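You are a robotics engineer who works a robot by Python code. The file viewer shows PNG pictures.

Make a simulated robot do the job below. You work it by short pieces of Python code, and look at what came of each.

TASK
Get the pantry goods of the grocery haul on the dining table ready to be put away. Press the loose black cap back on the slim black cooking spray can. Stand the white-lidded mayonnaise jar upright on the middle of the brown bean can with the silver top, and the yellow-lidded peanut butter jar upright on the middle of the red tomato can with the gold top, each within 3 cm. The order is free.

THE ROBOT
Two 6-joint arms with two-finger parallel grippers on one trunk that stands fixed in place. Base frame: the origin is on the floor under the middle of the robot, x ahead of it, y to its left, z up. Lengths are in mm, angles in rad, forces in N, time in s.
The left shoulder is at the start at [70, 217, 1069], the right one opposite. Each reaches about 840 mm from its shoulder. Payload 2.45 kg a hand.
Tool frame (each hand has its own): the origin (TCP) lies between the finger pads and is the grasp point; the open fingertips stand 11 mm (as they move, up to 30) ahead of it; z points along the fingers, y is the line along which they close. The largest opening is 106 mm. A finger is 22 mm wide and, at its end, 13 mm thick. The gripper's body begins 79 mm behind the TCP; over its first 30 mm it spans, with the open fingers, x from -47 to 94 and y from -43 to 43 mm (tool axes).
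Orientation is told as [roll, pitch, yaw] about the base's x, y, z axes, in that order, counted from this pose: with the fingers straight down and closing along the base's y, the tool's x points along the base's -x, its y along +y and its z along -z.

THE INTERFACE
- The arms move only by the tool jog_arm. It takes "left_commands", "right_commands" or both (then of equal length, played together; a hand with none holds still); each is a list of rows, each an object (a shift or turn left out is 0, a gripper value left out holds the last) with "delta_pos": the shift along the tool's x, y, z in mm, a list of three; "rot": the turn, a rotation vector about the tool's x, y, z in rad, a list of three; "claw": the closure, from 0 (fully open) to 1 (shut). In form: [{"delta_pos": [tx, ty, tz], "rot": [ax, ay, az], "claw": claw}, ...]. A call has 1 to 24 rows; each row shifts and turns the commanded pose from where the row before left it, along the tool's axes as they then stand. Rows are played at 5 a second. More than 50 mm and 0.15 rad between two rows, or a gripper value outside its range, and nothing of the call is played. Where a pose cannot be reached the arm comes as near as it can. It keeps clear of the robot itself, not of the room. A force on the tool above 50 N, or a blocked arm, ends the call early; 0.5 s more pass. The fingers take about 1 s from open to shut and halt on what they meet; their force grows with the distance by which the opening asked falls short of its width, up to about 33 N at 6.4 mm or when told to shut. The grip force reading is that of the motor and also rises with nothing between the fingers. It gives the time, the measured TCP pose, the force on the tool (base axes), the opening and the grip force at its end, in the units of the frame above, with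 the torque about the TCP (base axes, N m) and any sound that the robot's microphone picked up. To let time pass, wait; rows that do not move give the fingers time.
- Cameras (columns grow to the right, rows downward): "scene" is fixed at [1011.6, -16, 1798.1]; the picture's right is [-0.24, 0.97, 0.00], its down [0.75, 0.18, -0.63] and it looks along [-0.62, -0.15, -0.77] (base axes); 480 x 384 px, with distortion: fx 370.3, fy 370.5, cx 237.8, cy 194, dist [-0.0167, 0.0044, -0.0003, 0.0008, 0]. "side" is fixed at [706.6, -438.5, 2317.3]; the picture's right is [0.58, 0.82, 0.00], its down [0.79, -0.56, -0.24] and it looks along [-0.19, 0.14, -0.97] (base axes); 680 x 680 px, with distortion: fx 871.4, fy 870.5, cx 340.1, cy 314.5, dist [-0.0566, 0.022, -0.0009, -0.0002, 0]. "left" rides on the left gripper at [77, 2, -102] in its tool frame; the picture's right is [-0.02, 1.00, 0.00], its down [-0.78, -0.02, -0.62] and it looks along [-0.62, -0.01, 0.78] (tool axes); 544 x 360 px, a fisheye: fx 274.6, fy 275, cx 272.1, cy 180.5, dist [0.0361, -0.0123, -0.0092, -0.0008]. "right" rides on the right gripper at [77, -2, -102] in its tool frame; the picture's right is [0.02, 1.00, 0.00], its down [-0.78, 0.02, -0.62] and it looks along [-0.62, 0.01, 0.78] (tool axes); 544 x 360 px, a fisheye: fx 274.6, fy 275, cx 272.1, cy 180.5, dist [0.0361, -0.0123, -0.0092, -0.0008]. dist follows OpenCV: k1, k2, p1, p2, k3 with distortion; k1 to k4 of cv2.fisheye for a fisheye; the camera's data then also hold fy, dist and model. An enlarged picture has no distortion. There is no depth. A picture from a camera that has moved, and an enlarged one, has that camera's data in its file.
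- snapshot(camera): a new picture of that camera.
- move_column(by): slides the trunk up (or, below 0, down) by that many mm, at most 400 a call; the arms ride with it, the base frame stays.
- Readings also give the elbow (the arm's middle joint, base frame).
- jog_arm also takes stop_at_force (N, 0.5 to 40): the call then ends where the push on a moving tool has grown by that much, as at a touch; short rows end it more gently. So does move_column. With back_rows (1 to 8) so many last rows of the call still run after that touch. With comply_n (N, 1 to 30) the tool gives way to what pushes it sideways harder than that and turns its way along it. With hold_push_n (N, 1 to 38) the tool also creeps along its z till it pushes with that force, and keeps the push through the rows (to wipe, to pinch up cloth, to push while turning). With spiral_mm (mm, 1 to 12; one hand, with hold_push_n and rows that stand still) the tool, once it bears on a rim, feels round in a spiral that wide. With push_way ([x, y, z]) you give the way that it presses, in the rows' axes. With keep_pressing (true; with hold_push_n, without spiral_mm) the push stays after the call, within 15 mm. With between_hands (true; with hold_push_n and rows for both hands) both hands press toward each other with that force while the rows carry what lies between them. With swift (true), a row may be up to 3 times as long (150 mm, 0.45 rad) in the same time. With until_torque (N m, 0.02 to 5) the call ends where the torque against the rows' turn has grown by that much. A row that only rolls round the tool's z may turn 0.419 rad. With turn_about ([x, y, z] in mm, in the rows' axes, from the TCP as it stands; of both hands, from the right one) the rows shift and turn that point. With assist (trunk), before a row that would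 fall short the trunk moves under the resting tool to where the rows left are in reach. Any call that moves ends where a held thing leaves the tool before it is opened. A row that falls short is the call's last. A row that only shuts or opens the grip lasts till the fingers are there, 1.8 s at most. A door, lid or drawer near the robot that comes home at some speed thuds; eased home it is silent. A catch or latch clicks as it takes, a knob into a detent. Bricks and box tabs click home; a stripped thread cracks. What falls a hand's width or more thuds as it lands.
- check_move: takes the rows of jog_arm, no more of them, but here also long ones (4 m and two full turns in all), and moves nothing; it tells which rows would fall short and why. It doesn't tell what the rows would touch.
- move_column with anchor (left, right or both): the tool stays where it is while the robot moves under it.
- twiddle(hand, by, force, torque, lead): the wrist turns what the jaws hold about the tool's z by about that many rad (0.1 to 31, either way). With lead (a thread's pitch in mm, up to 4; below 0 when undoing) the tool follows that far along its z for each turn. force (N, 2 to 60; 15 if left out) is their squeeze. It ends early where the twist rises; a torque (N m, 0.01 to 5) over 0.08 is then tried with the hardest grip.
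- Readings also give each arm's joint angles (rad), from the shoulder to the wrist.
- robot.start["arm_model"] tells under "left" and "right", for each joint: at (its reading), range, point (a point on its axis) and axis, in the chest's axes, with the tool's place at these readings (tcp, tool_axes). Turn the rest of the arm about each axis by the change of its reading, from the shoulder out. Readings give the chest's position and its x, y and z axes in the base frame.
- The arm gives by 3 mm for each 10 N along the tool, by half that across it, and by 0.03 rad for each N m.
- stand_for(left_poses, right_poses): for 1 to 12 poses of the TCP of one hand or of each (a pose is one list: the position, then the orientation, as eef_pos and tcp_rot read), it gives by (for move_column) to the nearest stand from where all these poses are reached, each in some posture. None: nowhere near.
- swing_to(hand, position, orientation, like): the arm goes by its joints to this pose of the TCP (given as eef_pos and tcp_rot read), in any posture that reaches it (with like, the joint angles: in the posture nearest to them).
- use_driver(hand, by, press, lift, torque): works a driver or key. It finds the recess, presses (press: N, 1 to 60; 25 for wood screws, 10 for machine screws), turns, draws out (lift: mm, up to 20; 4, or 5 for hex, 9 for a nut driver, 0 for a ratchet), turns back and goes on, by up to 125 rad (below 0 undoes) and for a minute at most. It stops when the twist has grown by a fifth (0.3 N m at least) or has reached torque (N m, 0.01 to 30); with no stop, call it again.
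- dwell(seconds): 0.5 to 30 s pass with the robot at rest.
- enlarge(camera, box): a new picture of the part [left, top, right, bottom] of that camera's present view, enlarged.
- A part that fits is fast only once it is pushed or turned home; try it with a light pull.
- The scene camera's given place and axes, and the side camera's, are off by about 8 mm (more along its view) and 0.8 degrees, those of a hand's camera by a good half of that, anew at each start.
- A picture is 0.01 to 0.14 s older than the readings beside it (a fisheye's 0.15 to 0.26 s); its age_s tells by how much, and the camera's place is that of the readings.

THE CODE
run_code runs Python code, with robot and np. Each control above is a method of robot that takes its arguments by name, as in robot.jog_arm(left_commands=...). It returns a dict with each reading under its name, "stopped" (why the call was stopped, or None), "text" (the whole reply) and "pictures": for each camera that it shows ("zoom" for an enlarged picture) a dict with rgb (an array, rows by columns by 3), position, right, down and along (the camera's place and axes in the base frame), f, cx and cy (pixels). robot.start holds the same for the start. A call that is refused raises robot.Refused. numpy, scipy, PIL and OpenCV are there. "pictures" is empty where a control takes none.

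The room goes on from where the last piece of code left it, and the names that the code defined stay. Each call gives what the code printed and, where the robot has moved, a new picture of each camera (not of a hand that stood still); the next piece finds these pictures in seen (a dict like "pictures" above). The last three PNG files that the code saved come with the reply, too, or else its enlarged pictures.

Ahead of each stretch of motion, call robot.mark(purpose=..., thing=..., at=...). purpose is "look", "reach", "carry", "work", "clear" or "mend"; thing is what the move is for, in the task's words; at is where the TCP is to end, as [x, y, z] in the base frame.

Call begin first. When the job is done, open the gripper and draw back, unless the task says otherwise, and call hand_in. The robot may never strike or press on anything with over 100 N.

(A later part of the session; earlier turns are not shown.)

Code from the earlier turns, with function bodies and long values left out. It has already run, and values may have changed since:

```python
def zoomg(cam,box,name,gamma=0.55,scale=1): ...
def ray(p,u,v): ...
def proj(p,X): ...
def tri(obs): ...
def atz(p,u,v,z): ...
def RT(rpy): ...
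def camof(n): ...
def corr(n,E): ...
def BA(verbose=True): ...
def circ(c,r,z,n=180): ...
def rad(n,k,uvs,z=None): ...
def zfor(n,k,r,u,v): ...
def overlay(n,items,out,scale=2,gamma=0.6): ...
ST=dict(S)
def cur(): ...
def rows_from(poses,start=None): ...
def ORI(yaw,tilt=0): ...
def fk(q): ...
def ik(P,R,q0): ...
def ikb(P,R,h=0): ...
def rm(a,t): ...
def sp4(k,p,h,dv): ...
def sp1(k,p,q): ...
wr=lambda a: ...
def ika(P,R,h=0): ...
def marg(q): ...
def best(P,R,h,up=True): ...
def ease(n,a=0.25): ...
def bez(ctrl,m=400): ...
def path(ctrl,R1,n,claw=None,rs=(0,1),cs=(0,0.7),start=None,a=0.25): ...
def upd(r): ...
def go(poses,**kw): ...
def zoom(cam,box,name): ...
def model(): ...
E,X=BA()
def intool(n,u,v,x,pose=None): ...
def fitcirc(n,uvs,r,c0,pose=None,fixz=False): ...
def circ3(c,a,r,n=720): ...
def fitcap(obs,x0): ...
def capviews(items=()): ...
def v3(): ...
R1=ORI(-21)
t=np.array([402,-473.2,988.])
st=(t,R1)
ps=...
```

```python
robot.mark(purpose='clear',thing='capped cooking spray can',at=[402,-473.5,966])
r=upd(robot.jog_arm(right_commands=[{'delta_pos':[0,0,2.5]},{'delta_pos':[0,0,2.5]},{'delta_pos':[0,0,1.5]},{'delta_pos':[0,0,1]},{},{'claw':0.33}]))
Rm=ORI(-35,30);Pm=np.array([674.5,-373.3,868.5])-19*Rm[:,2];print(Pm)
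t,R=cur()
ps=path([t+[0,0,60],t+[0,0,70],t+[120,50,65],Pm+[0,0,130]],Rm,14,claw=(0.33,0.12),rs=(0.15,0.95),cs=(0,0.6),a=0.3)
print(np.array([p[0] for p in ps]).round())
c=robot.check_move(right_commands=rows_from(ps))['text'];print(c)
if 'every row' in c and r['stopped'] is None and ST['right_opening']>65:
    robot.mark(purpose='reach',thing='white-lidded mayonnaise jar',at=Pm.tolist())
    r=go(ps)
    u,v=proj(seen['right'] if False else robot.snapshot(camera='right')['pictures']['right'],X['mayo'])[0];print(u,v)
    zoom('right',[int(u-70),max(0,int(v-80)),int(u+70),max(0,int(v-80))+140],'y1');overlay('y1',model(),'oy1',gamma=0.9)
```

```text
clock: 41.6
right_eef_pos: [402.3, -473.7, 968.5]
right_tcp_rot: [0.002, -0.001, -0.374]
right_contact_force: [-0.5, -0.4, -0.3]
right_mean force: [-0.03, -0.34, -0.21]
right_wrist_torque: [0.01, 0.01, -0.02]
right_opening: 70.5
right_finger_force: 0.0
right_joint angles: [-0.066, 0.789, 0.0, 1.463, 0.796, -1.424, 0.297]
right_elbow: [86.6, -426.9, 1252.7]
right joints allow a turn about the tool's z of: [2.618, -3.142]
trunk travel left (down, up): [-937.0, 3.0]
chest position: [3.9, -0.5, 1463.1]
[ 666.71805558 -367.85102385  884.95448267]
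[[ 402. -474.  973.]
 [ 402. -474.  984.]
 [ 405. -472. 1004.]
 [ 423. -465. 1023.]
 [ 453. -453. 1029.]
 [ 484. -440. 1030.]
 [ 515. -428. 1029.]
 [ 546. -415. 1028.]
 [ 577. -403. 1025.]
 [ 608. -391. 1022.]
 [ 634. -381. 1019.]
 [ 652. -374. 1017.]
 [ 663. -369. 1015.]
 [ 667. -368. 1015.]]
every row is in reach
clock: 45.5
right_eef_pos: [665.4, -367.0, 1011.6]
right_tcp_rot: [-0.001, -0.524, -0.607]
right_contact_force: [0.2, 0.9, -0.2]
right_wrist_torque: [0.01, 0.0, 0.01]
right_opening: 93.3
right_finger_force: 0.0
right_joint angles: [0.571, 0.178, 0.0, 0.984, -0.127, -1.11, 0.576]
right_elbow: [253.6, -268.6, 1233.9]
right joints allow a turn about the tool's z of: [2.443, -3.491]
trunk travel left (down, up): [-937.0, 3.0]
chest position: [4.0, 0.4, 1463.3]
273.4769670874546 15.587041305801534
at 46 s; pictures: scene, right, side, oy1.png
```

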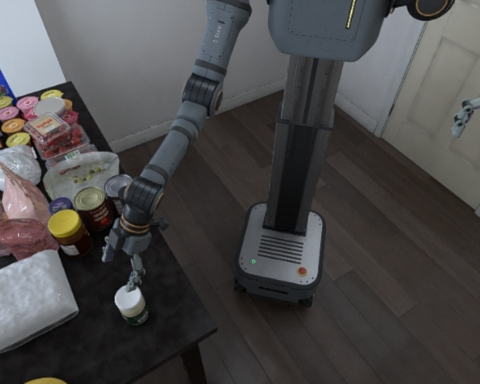

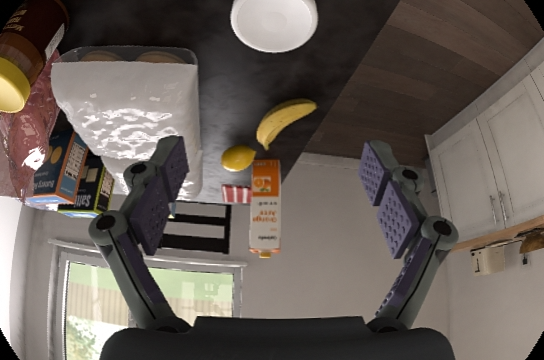

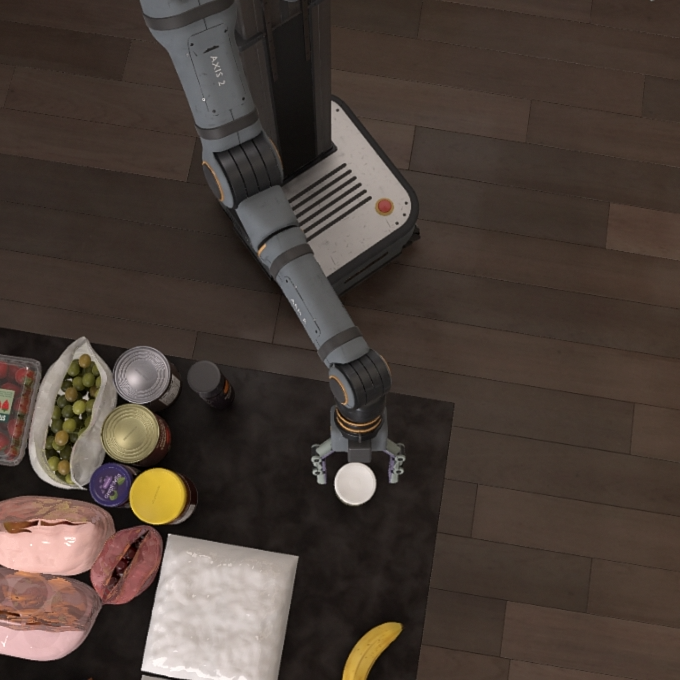

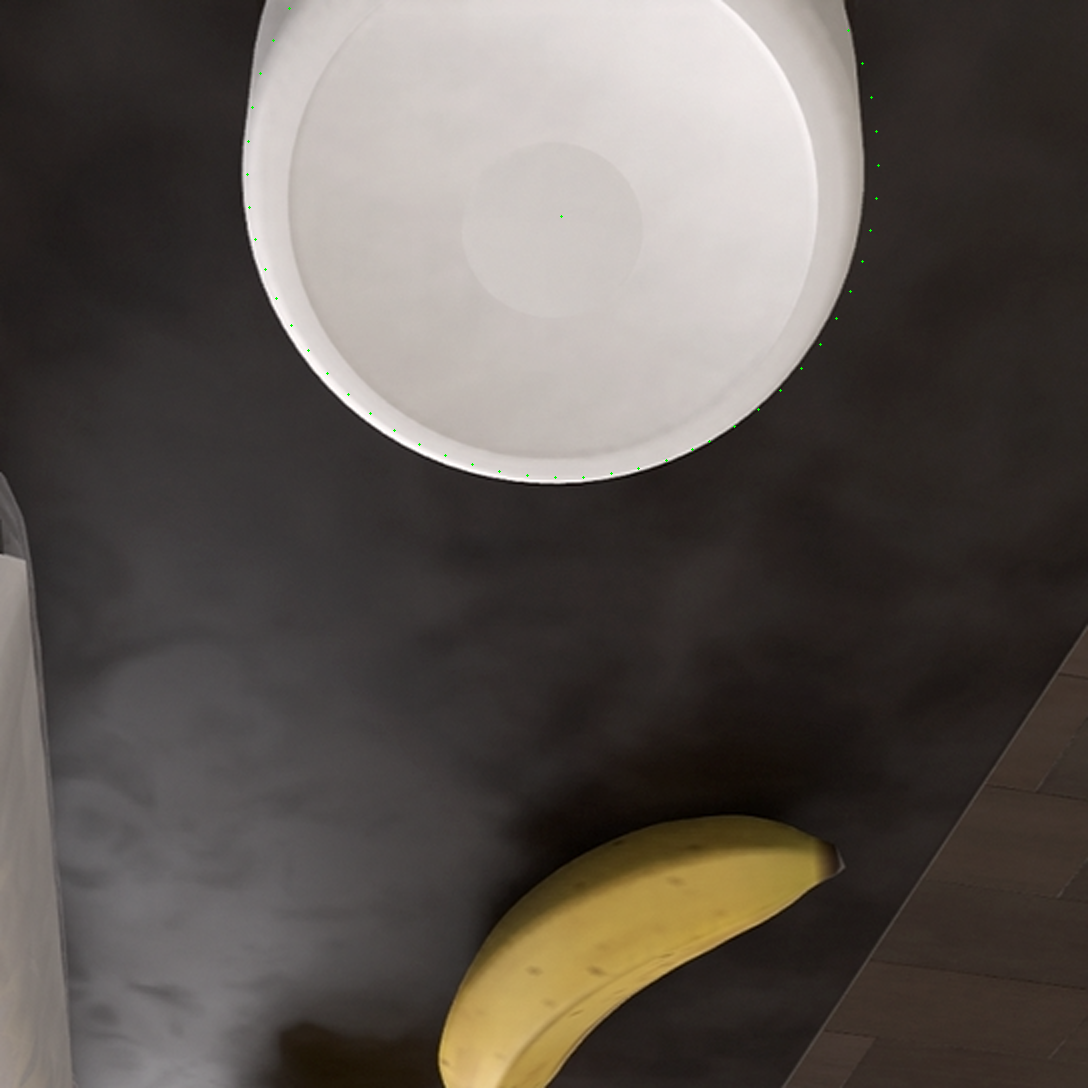

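```python
robot.mark(purpose='reach',thing='white-lidded mayonnaise jar',at=Pm.tolist())
r=upd(robot.move_column(by=-127))
def mv(c,z,rr=34,sbox=[95,260,175,335],extra=[]):
    its=[circ(c,rr,z),circ(c,rr,z-14)]+extra
    zoom('right',[140,30,404,294],'y1');overlay('y1',its,'oy1',gamma=0.8)
    zoom('scene',sbox,'y2');overlay('y2',its,'oy2',gamma=0.8)
mv(X['mayo'],875.3)
```

```text
clock: 47.7
right_eef_pos: [666.2, -366.3, 885.5]
right_tcp_rot: [-0.001, -0.524, -0.607]
right_contact_force: [-0.6, 0.3, 0.3]
right_wrist_torque: [-0.01, -0.04, -0.02]
right_opening: 93.3
right_finger_force: 0.0
right_joint angles: [0.572, 0.178, 0.0, 0.983, -0.127, -1.108, 0.576]
right_elbow: [254.5, -267.8, 1108.5]
trunk travel left (down, up): [-810.0, 130.0]
chest position: [4.7, -0.1, 1338.4]
at 48 s; pictures: scene, right, left, side, oy1.png, oy2.png
```

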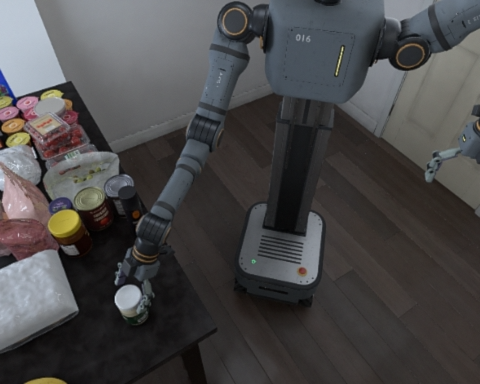

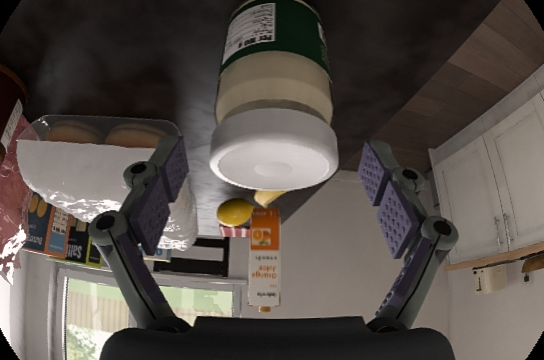

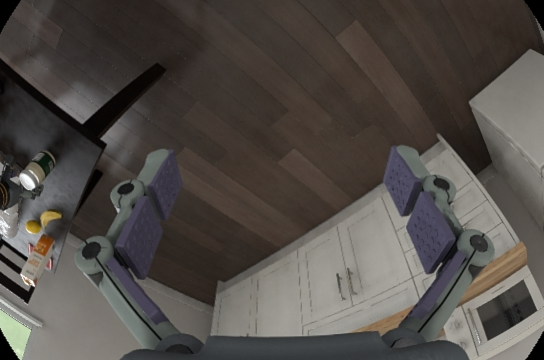

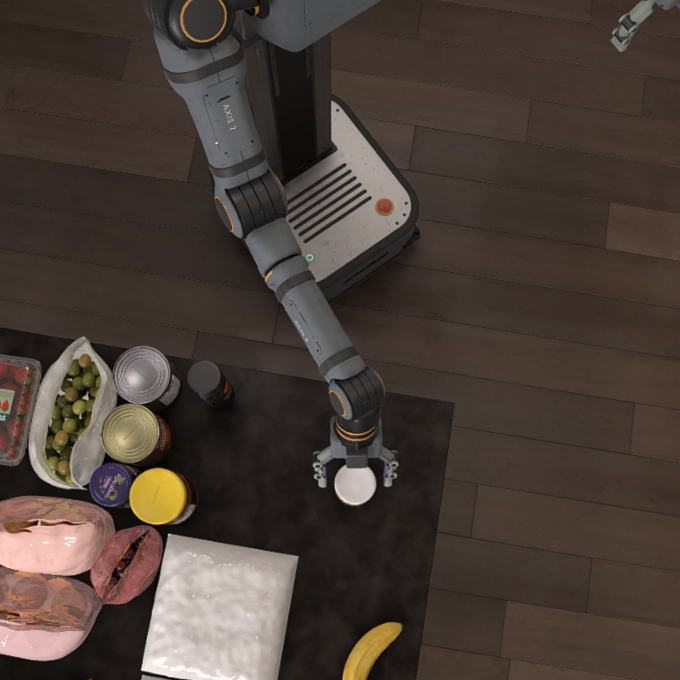

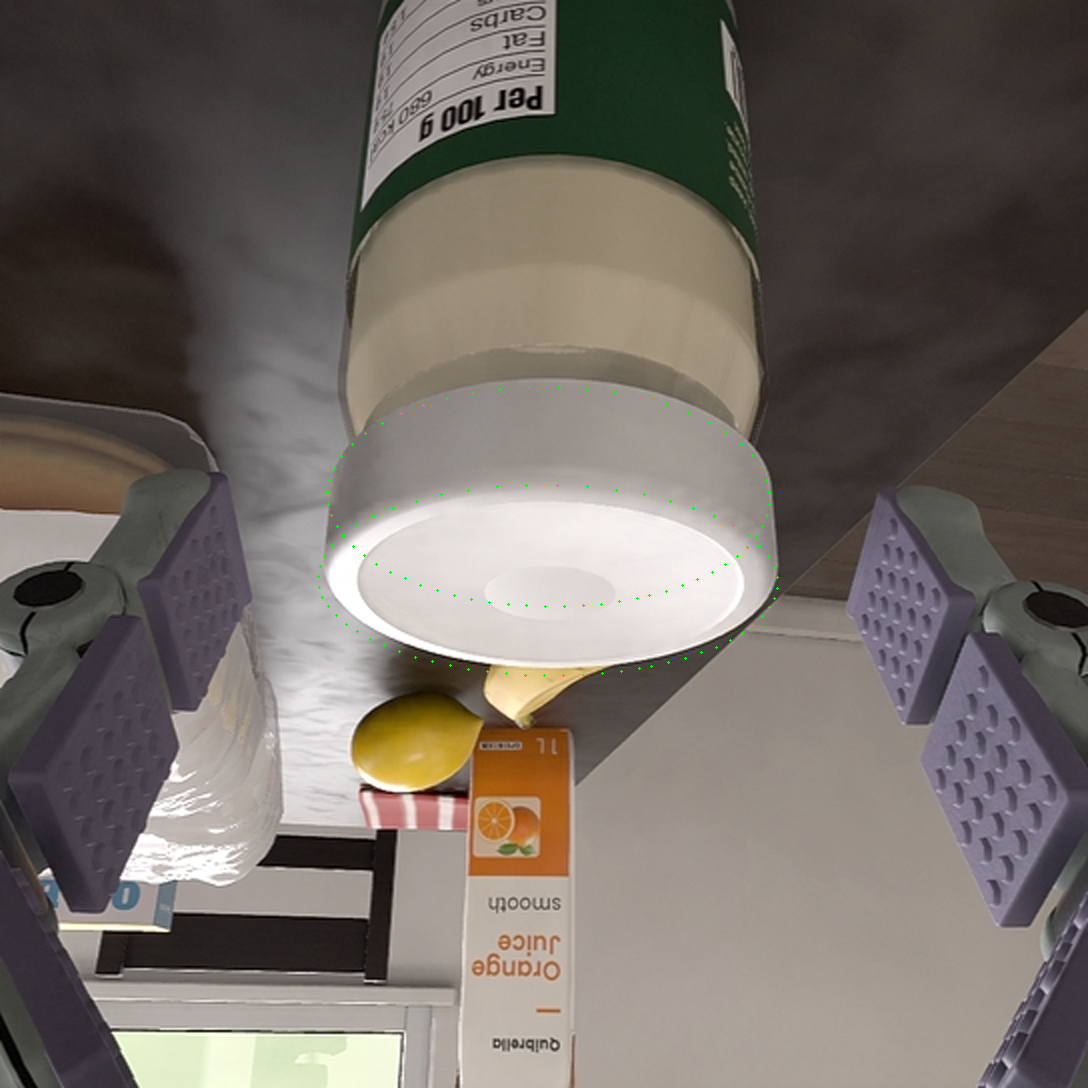

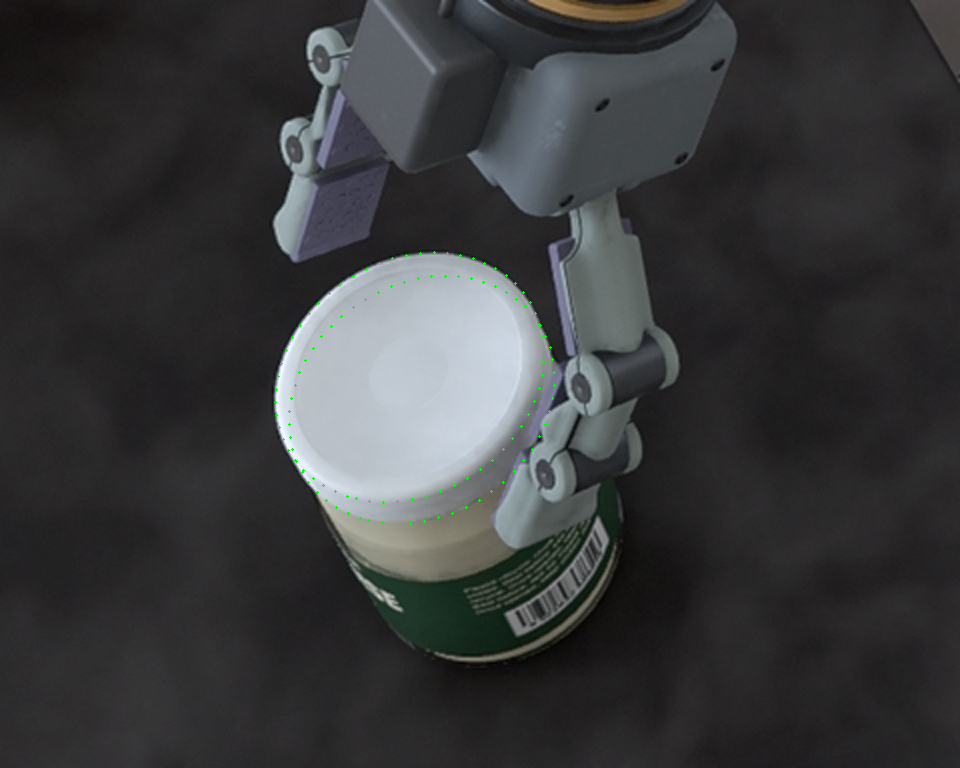

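```python
r=upd(robot.jog_arm(right_commands=[{'delta_pos':[0,0,3],'claw':0.26},{'claw':0.405},{}]))
PMg=cur()
mv(X['mayo'],875.3)
```

```text
clock: 48.9
right_eef_pos: [666.3, -367.4, 882.3]
right_tcp_rot: [-0.005, -0.524, -0.604]
right_contact_force: [0.8, 0.6, 0.2]
right_mean force: [0.77, 0.48, 0.67]
right_wrist_torque: [-0.03, -0.05, 0.0]
right_opening: 69.3
right_finger_force: 25.8
right_joint angles: [0.576, 0.178, 0.0, 0.97, -0.131, -1.1, 0.578]
right_elbow: [253.1, -269.1, 1107.5]
right joints allow a turn about the tool's z of: [2.443, -3.491]
trunk travel left (down, up): [-810.0, 130.0]
chest position: [5.2, 0.2, 1338.4]
at 49 s; pictures: scene, right, side, oy1.png, oy2.png
```

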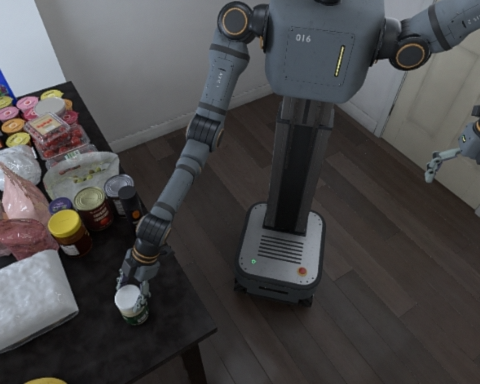

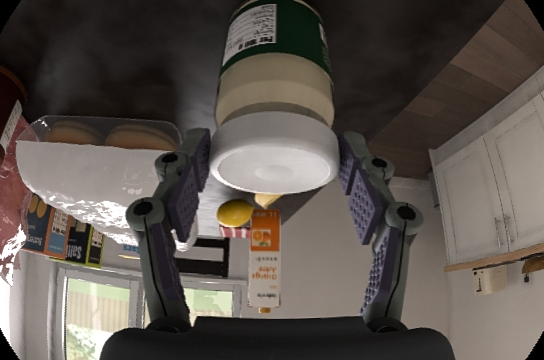

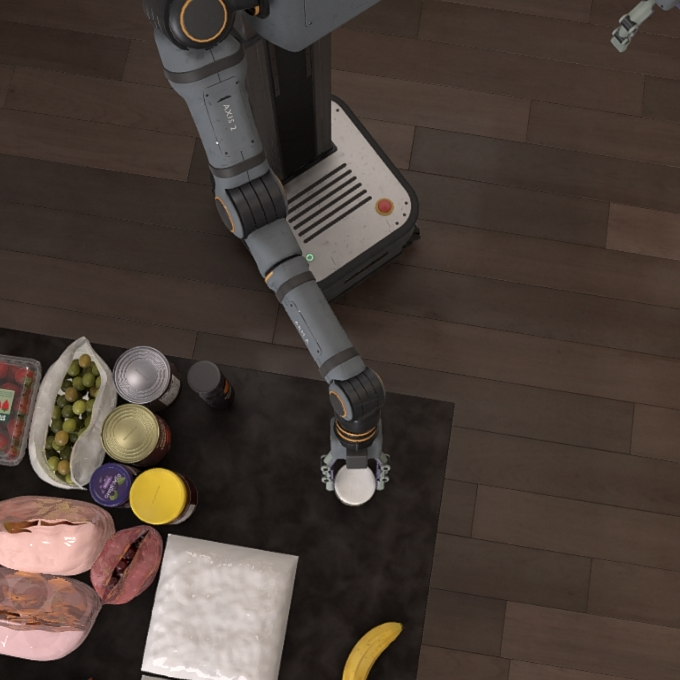

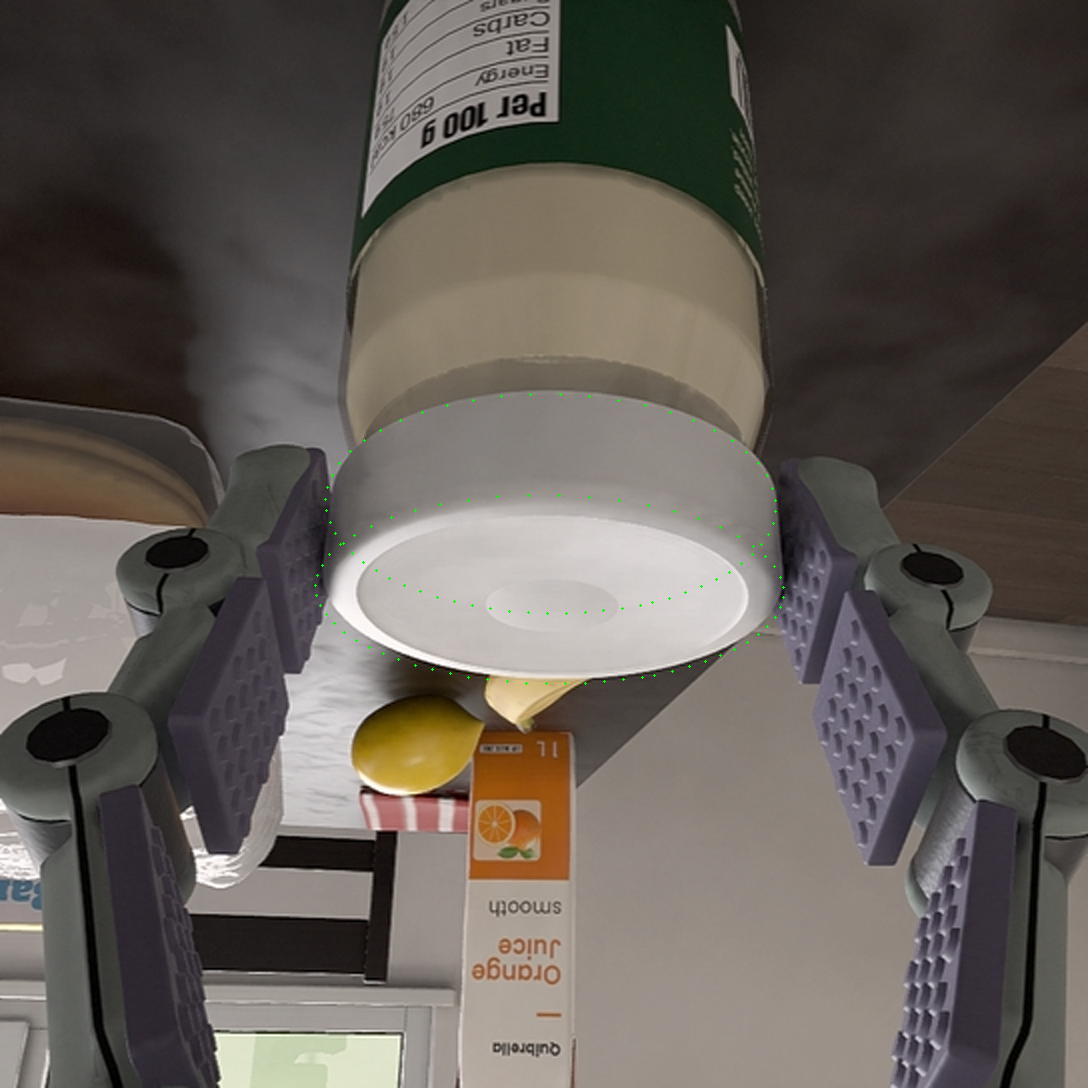

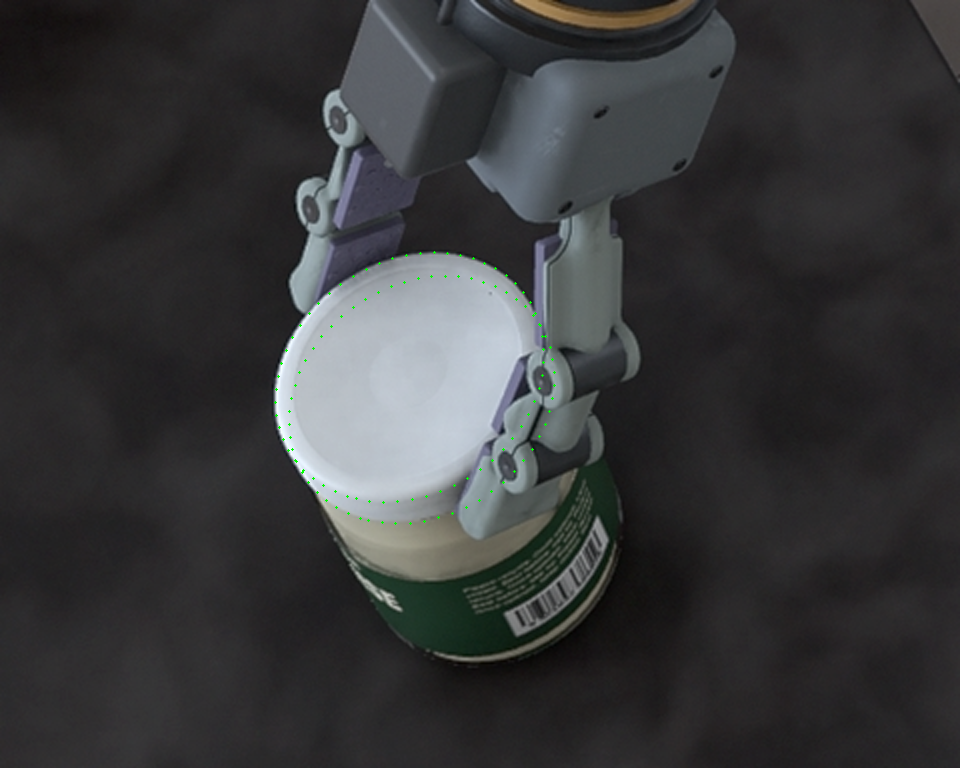

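```python
Jm=PMg[1].T@(X['mayo']-PMg[0]);print(Jm)
Rb=ORI(-105,30);Pb=np.array([319.6,-560.3,875.3+113])-Rb@Jm;print(Pb)
robot.mark(purpose='carry',thing='white-lidded mayonnaise jar',at=Pb.tolist())
r=upd(robot.move_column(by=128))
t,R=cur();c0=t+R@Jm
mv(c0,c0[2],sbox=[70,235,160,320])
def carry(ctrl,R1,n,J,**kw):
    t,R=cur();return [(np.array(P)-Rr@J,Rr,k) for P,Rr,k in path(ctrl,R1,n,start=(t+R@J,R),**kw)]
ps=carry([(560,-500,1035),(480,-575,1040),(380,-562,1015),(319.6,-560.3,1004)],Rb,20,Jm,rs=(0,0.85),a=0.3)
for P,Rr,k in ps:
    c=P+Rr@Jm;print(c.round(),round(np.linalg.norm((c-X['nozzle'])[:2])-63),round(np.linalg.norm((c-X['pb'])[:2])-84),round(best(P,Rr,397,False)[0],2))
print(robot.check_move(right_commands=rows_from(ps))['text'])
```

```text
[-5.23265843 -0.18390821 11.09973053]
[ 322.38692082 -550.60963667  995.2963194 ]
clock: 51.1
right_eef_pos: [666.8, -368.0, 1009.7]
right_tcp_rot: [-0.005, -0.52, -0.606]
right_contact_force: [0.4, 0.9, -5.4]
right_wrist_torque: [0.03, 0.05, -0.03]
right_opening: 69.3
right_finger_force: 25.2
right_joint angles: [0.578, 0.178, 0.0, 0.967, -0.129, -1.101, 0.576]
right_elbow: [256.7, -267.0, 1235.8]
trunk travel left (down, up): [-938.0, 2.0]
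chest position: [6.8, 0.2, 1465.1]
[ 673. -376. 1003.] 225 233 0.58
[ 668. -381. 1005.] 219 225 0.59
[ 660. -390. 1007.] 208 213 0.6
[ 648. -403. 1010.] 193 196 0.62
[ 632. -419. 1014.] 174 174 0.65
[ 613. -439. 1018.] 151 148 0.69
[ 592. -460. 1022.] 127 120 0.67
[ 569. -480. 1025.] 104 92 0.62
[ 545. -499. 1027.] 83 67 0.57
[ 521. -516. 1029.] 63 46 0.52
[ 494. -531. 1029.] 46 30 0.48
[ 467. -544. 1027.] 33 25 0.44
[ 438. -553. 1025.] 25 31 0.41
[ 409. -559. 1020.] 23 47 0.38
[ 381. -561. 1016.] 28 67 0.36
[ 359. -562. 1012.] 35 86 0.39
[ 342. -561. 1008.] 44 101 0.41
[ 329. -561. 1006.] 51 112 0.39
[ 322. -560. 1004.] 55 119 0.37
[ 320. -560. 1004.] 57 121 0.36
every row is in reach
at 51 s; pictures: scene, right, left, side, oy1.png, oy2.png
```

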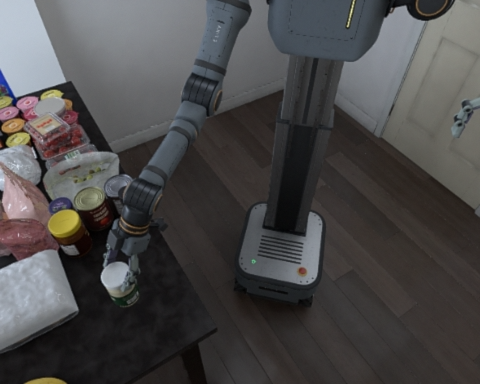

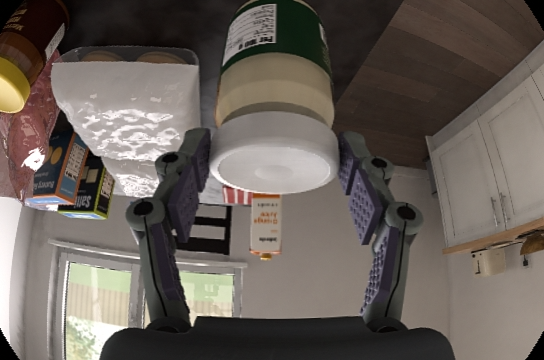

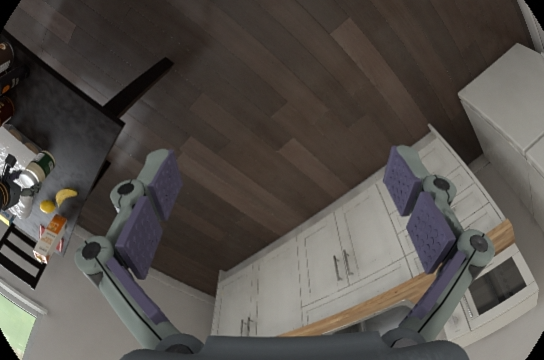

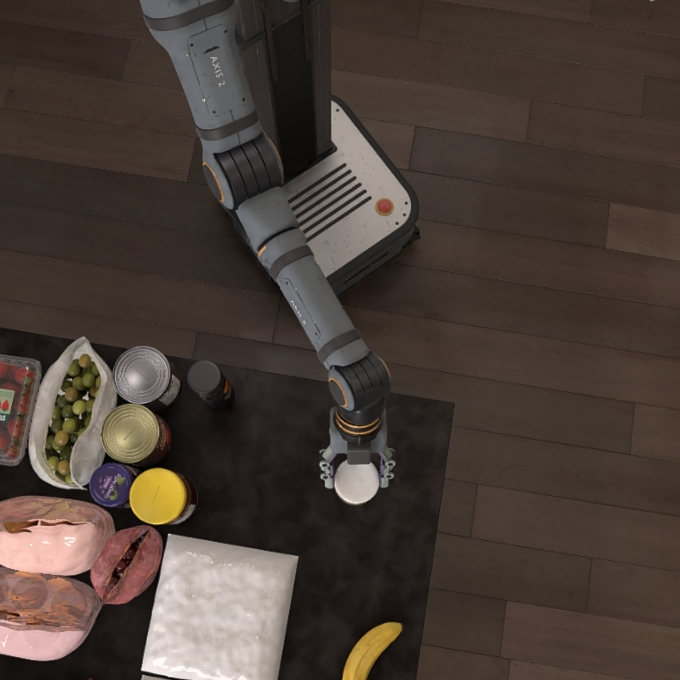

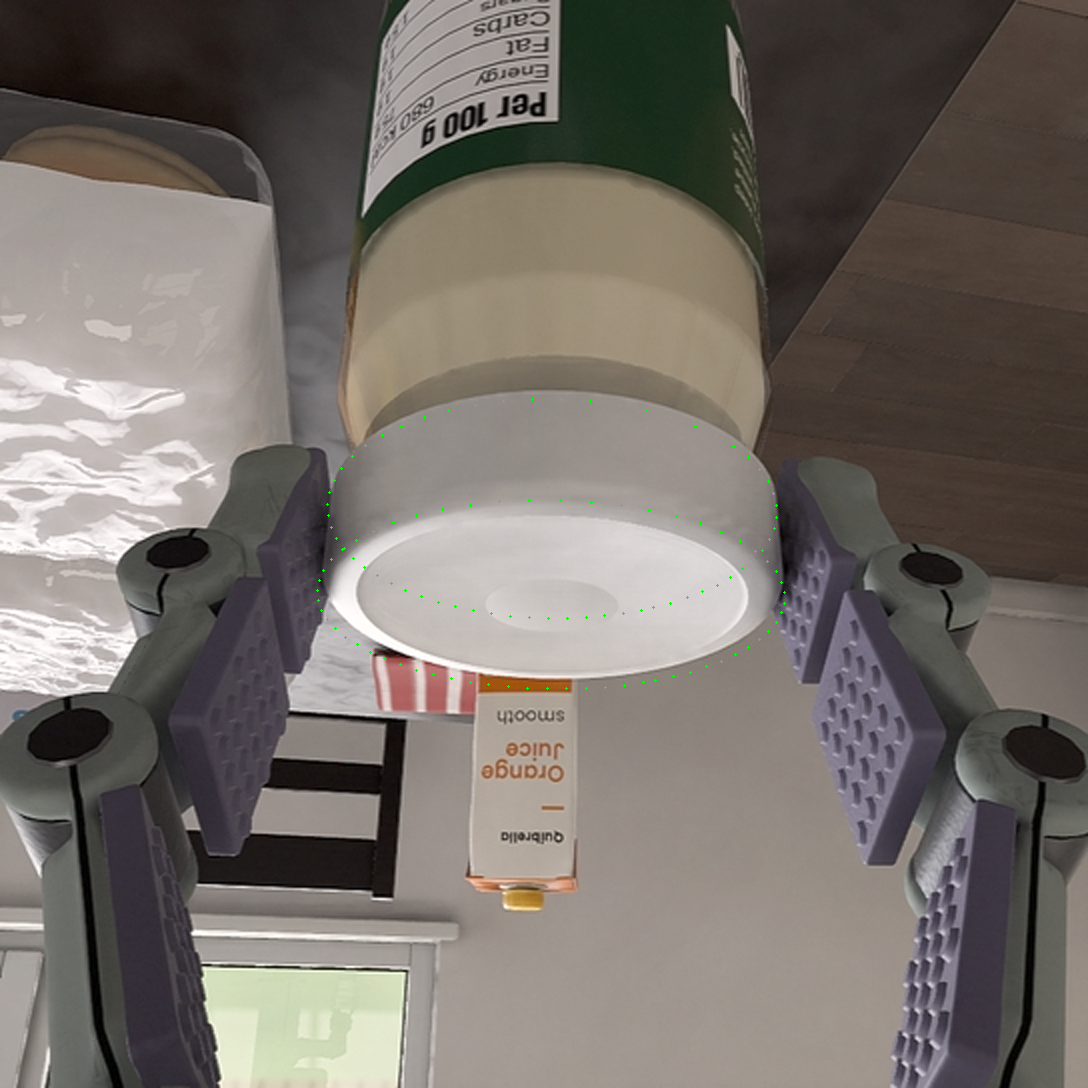

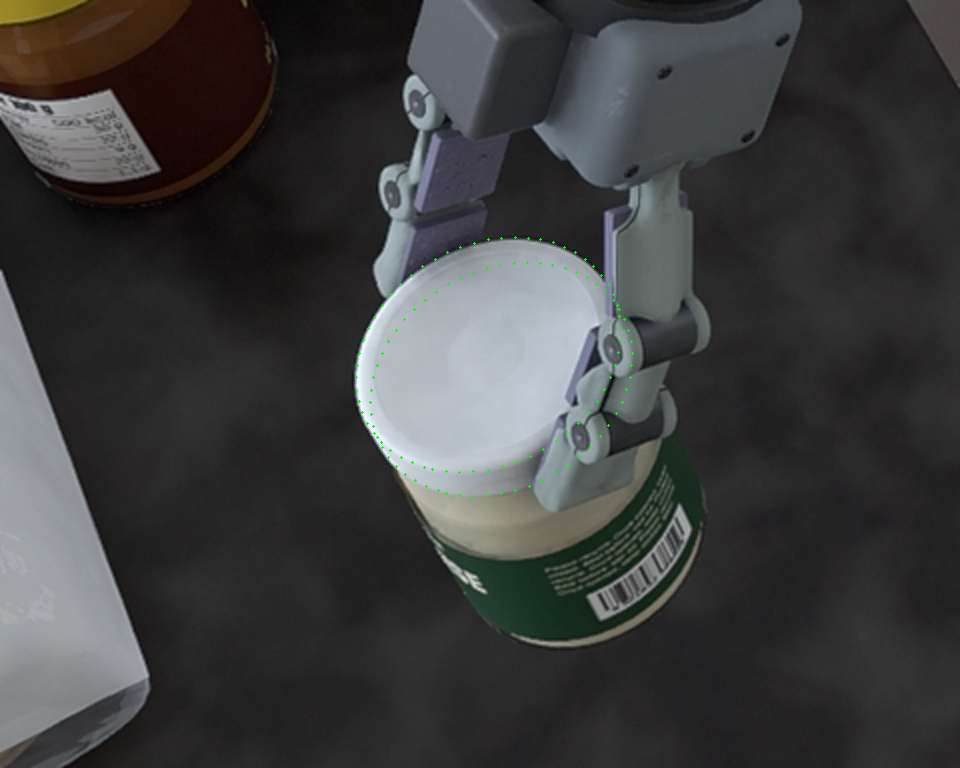

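```python
r=go(ps)
t,R=cur();c0=t+R@Jm;print(c0)
def pv(c0,rr,hh,can,sb=[85,150,165,214],db=[85,315,205,435]):
    its=[circ(c0,rr,c0[2]),circ(c0,rr+2,c0[2]-hh),circ(X[can],49.5,X[can][2])]
    zoom('right',[140,0,404,230],'y1');overlay('y1',its,'oy1',1.5,gamma=0.8)
    zoom('scene',sb,'y2');overlay('y2',its,'oy2',gamma=0.8)
    zoom('side',db,'y3');overlay('y3',its,'oy3',1.3,gamma=0.8)
pv(c0,34,114,'bean')
```

```text
clock: 55.9
right_eef_pos: [321.7, -550.6, 1010.6]
right_tcp_rot: [0.003, -0.526, -1.831]
right_contact_force: [-0.4, 0.3, -5.5]
right_wrist_torque: [0.04, 0.0, 0.01]
right_opening: 69.3
right_finger_force: 25.3
right_joint angles: [-0.361, 0.99, 0.0, 1.74, 0.464, -1.531, 2.053]
right_elbow: [38.6, -464.0, 1301.6]
right joints allow a turn about the tool's z of: [0.873, -5.061]
trunk travel left (down, up): [-938.0, 2.0]
chest position: [2.0, -2.1, 1464.1]
[ 318.95634526 -560.31981501 1003.6274747 ]
at 56 s; pictures: scene, right, side, oy1.png, oy2.png, oy3.png
```

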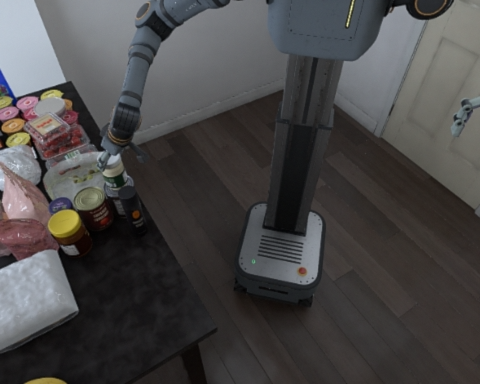

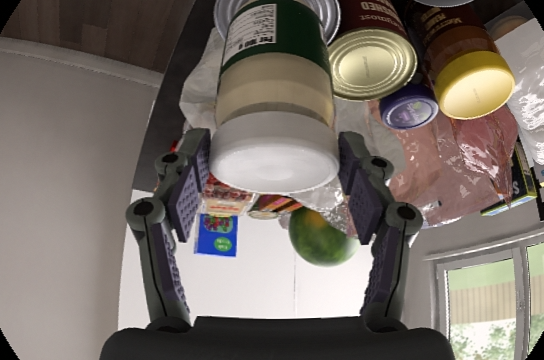

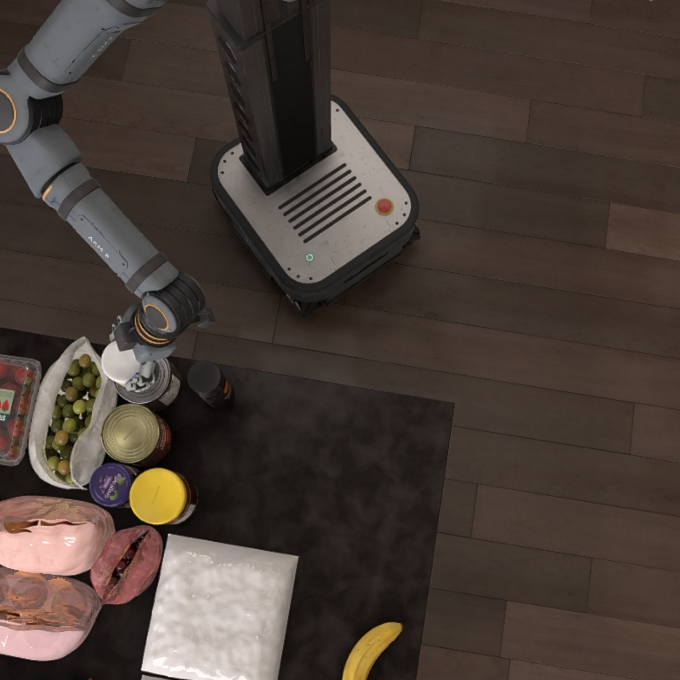

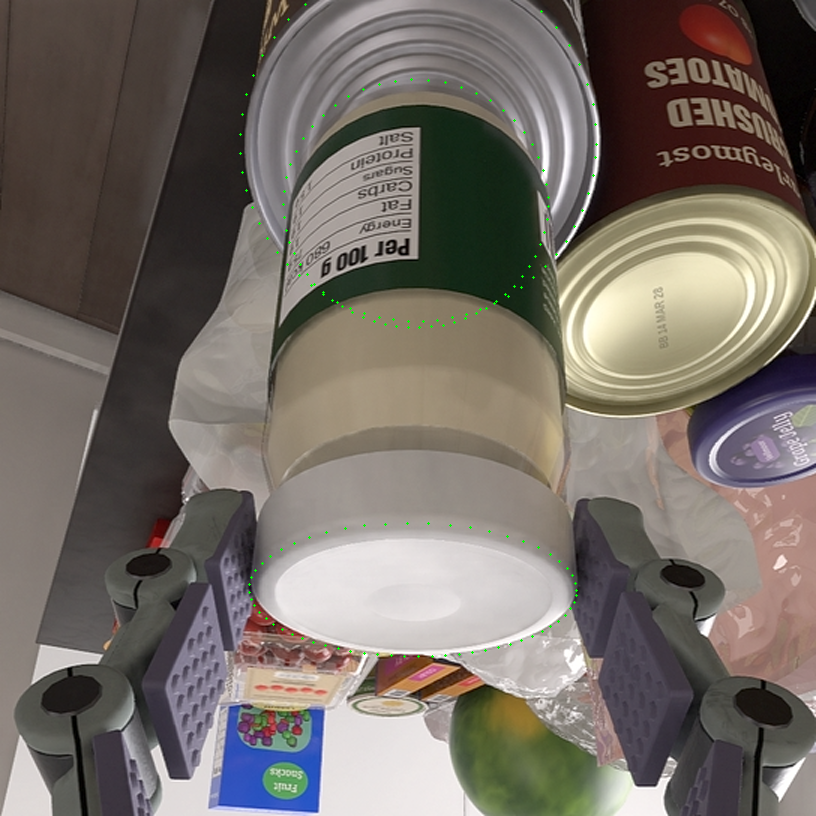

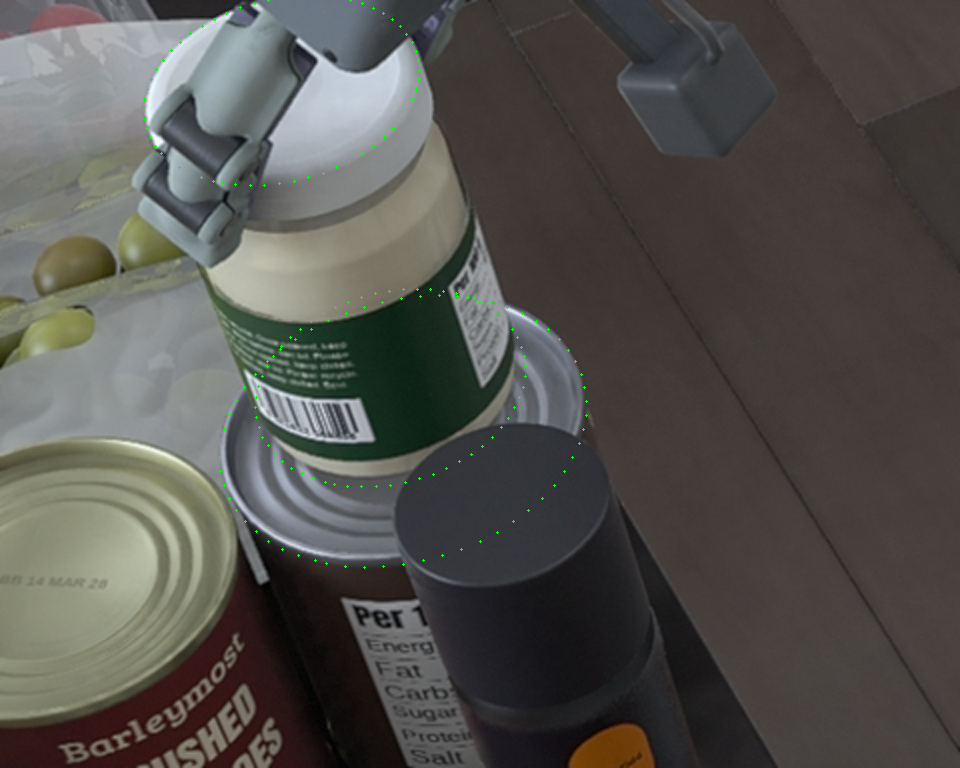

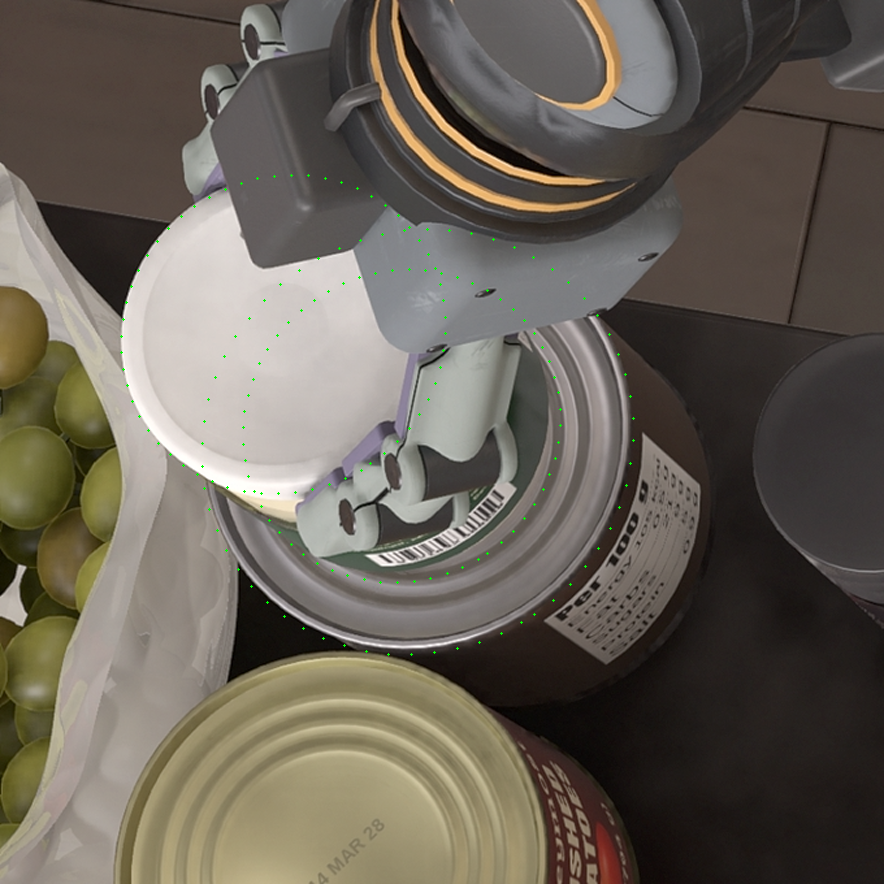

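```python
t,R=cur()
ps=[(t+[0,0,-z],R) for z in [4,8,12,15,17,18.5,20,21.5,23,24.5,26,27.5]]
r=go(ps,stop_at_force=5)
```

```text
clock: 57.5
right_eef_pos: [322.5, -551.3, 1000.5]
right_tcp_rot: [0.0, -0.524, -1.83]
right_contact_force: [0.0, 0.5, -3.0]
right_wrist_torque: [0.07, 0.04, -0.03]
right_opening: 69.3
right_finger_force: 25.4
right_joint angles: [-0.337, 0.937, 0.0, 1.705, 0.417, -1.527, 2.018]
right_elbow: [39.2, -454.3, 1287.5]
right joints allow a turn about the tool's z of: [0.873, -4.887]
trunk travel left (down, up): [-937.0, 3.0]
chest position: [2.2, -2.5, 1464.0]
stopped in row 5 (right hand): the force on the tool changed by as much as was asked; the commanded pose now lies on the row's line, as far along as the tool got
at 58 s; pictures: scene, right, side
```

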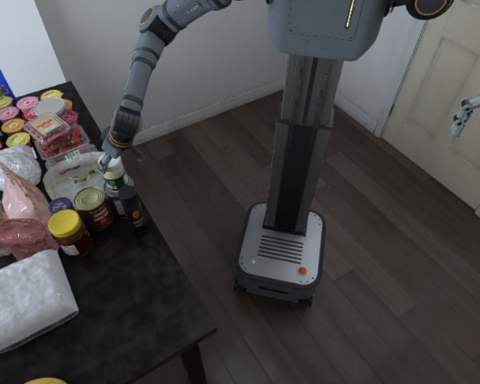

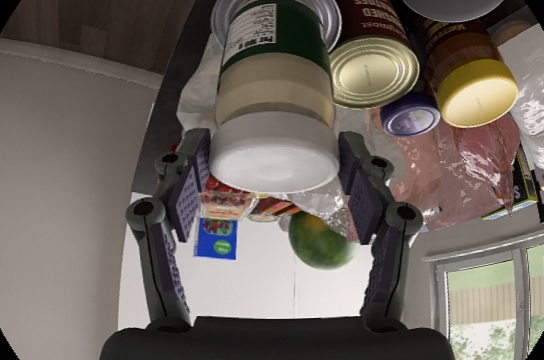

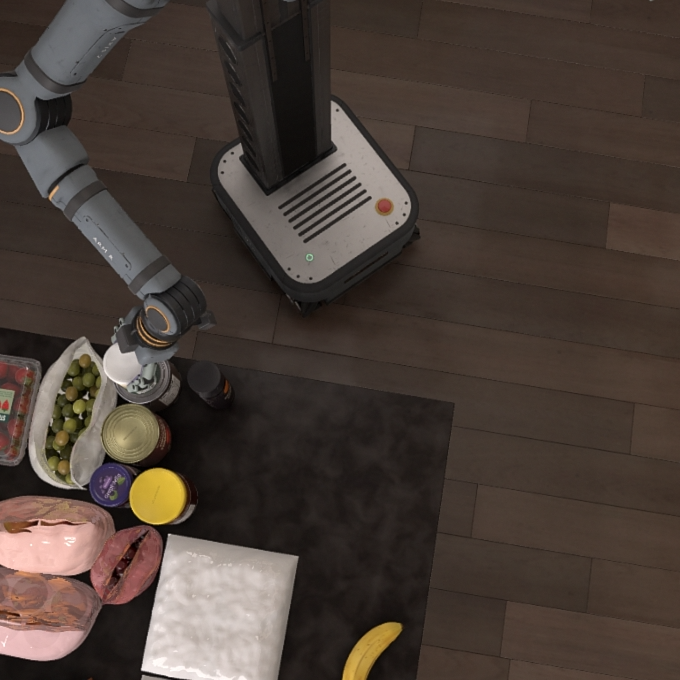

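```python
t,R=cur()
Rp=ORI(-90,30);Pp=np.array([506.7,-645,889])-15*Rp[:,2];print(Pp)
ps=path([t+[3,10,50],t+[15,15,60],t+[110,-40,50],Pp+[0,0,128]],Rp,12,claw=(0.15,0.0),rs=(0.25,1),cs=(0,0.15),a=0.3)
print(np.array([list(p[0])+[best(p[0],p[1],397,False)[0]] for p in ps]).round(2))
c=robot.check_move(right_commands=rows_from(ps))['text'];print(c)
assert 'every row' in c
robot.mark(purpose='clear',thing='white-lidded mayonnaise jar',at=(t+[0,0,-1]).tolist())
r=go([(t+[0,0,-1],R),(t+[0,0,-1],R,0.15)])
assert r['stopped'] is None and ST['right_opening']>85
robot.mark(purpose='reach',thing='yellow-lidded peanut butter jar',at=Pp.tolist())
r=go(ps)
its=[circ(X['pb'],44,X['pb'][2]),circ(X['bean'],34,993)]
zoom('right',[180,0,364,130],'y1');overlay('y1',its,'oy1',1.5,gamma=0.8)
zoom('scene',[85,150,165,214],'y2');overlay('y2',its,'oy2',gamma=0.8)
```

```text
[ 506.7        -637.5         901.99038106]
[[ 322.76 -550.51 1004.42    0.39]
 [ 324.13 -548.2  1016.08    0.35]
 [ 331.   -546.01 1034.44    0.3 ]
 [ 353.16 -552.12 1047.69    0.35]
 [ 379.07 -563.98 1050.25    0.36]
 [ 404.44 -577.25 1049.04    0.39]
 [ 429.33 -591.15 1046.09    0.43]
 [ 453.87 -605.42 1042.04    0.5 ]
 [ 476.88 -619.19 1037.37    0.58]
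 [ 493.52 -629.34 1033.45    0.65]
 [ 503.43 -635.46 1030.88    0.69]
 [ 506.7  -637.5  1029.99    0.7 ]]
every row is in reach
clock: 58.4
right_eef_pos: [321.7, -551.7, 998.8]
right_tcp_rot: [0.0, -0.524, -1.83]
right_contact_force: [0.3, -0.2, -0.5]
right_wrist_torque: [0.03, -0.03, -0.01]
right_opening: 90.2
right_finger_force: 0.1
right_joint angles: [-0.339, 0.934, 0.0, 1.703, 0.415, -1.524, 2.016]
right_elbow: [37.0, -457.4, 1289.2]
right joints allow a turn about the tool's z of: [0.873, -4.887]
trunk travel left (down, up): [-937.0, 3.0]
chest position: [2.4, 0.1, 1464.6]
clock: 61.2
right_eef_pos: [507.4, -637.5, 1030.5]
right_tcp_rot: [0.005, -0.523, -1.574]
right_contact_force: [0.2, 0.9, 0.2]
right_wrist_torque: [0.0, -0.01, -0.02]
right_opening: 105.1
right_finger_force: 0.1
right_joint angles: [0.515, 0.632, 0.0, 0.873, 0.045, -1.309, 1.269]
right_elbow: [215.0, -391.1, 1269.4]
right joints allow a turn about the tool's z of: [1.745, -4.189]
trunk travel left (down, up): [-937.0, 3.0]
chest position: [3.6, -0.3, 1463.4]
at 61 s; pictures: scene, right, side, oy1.png, oy2.png
```

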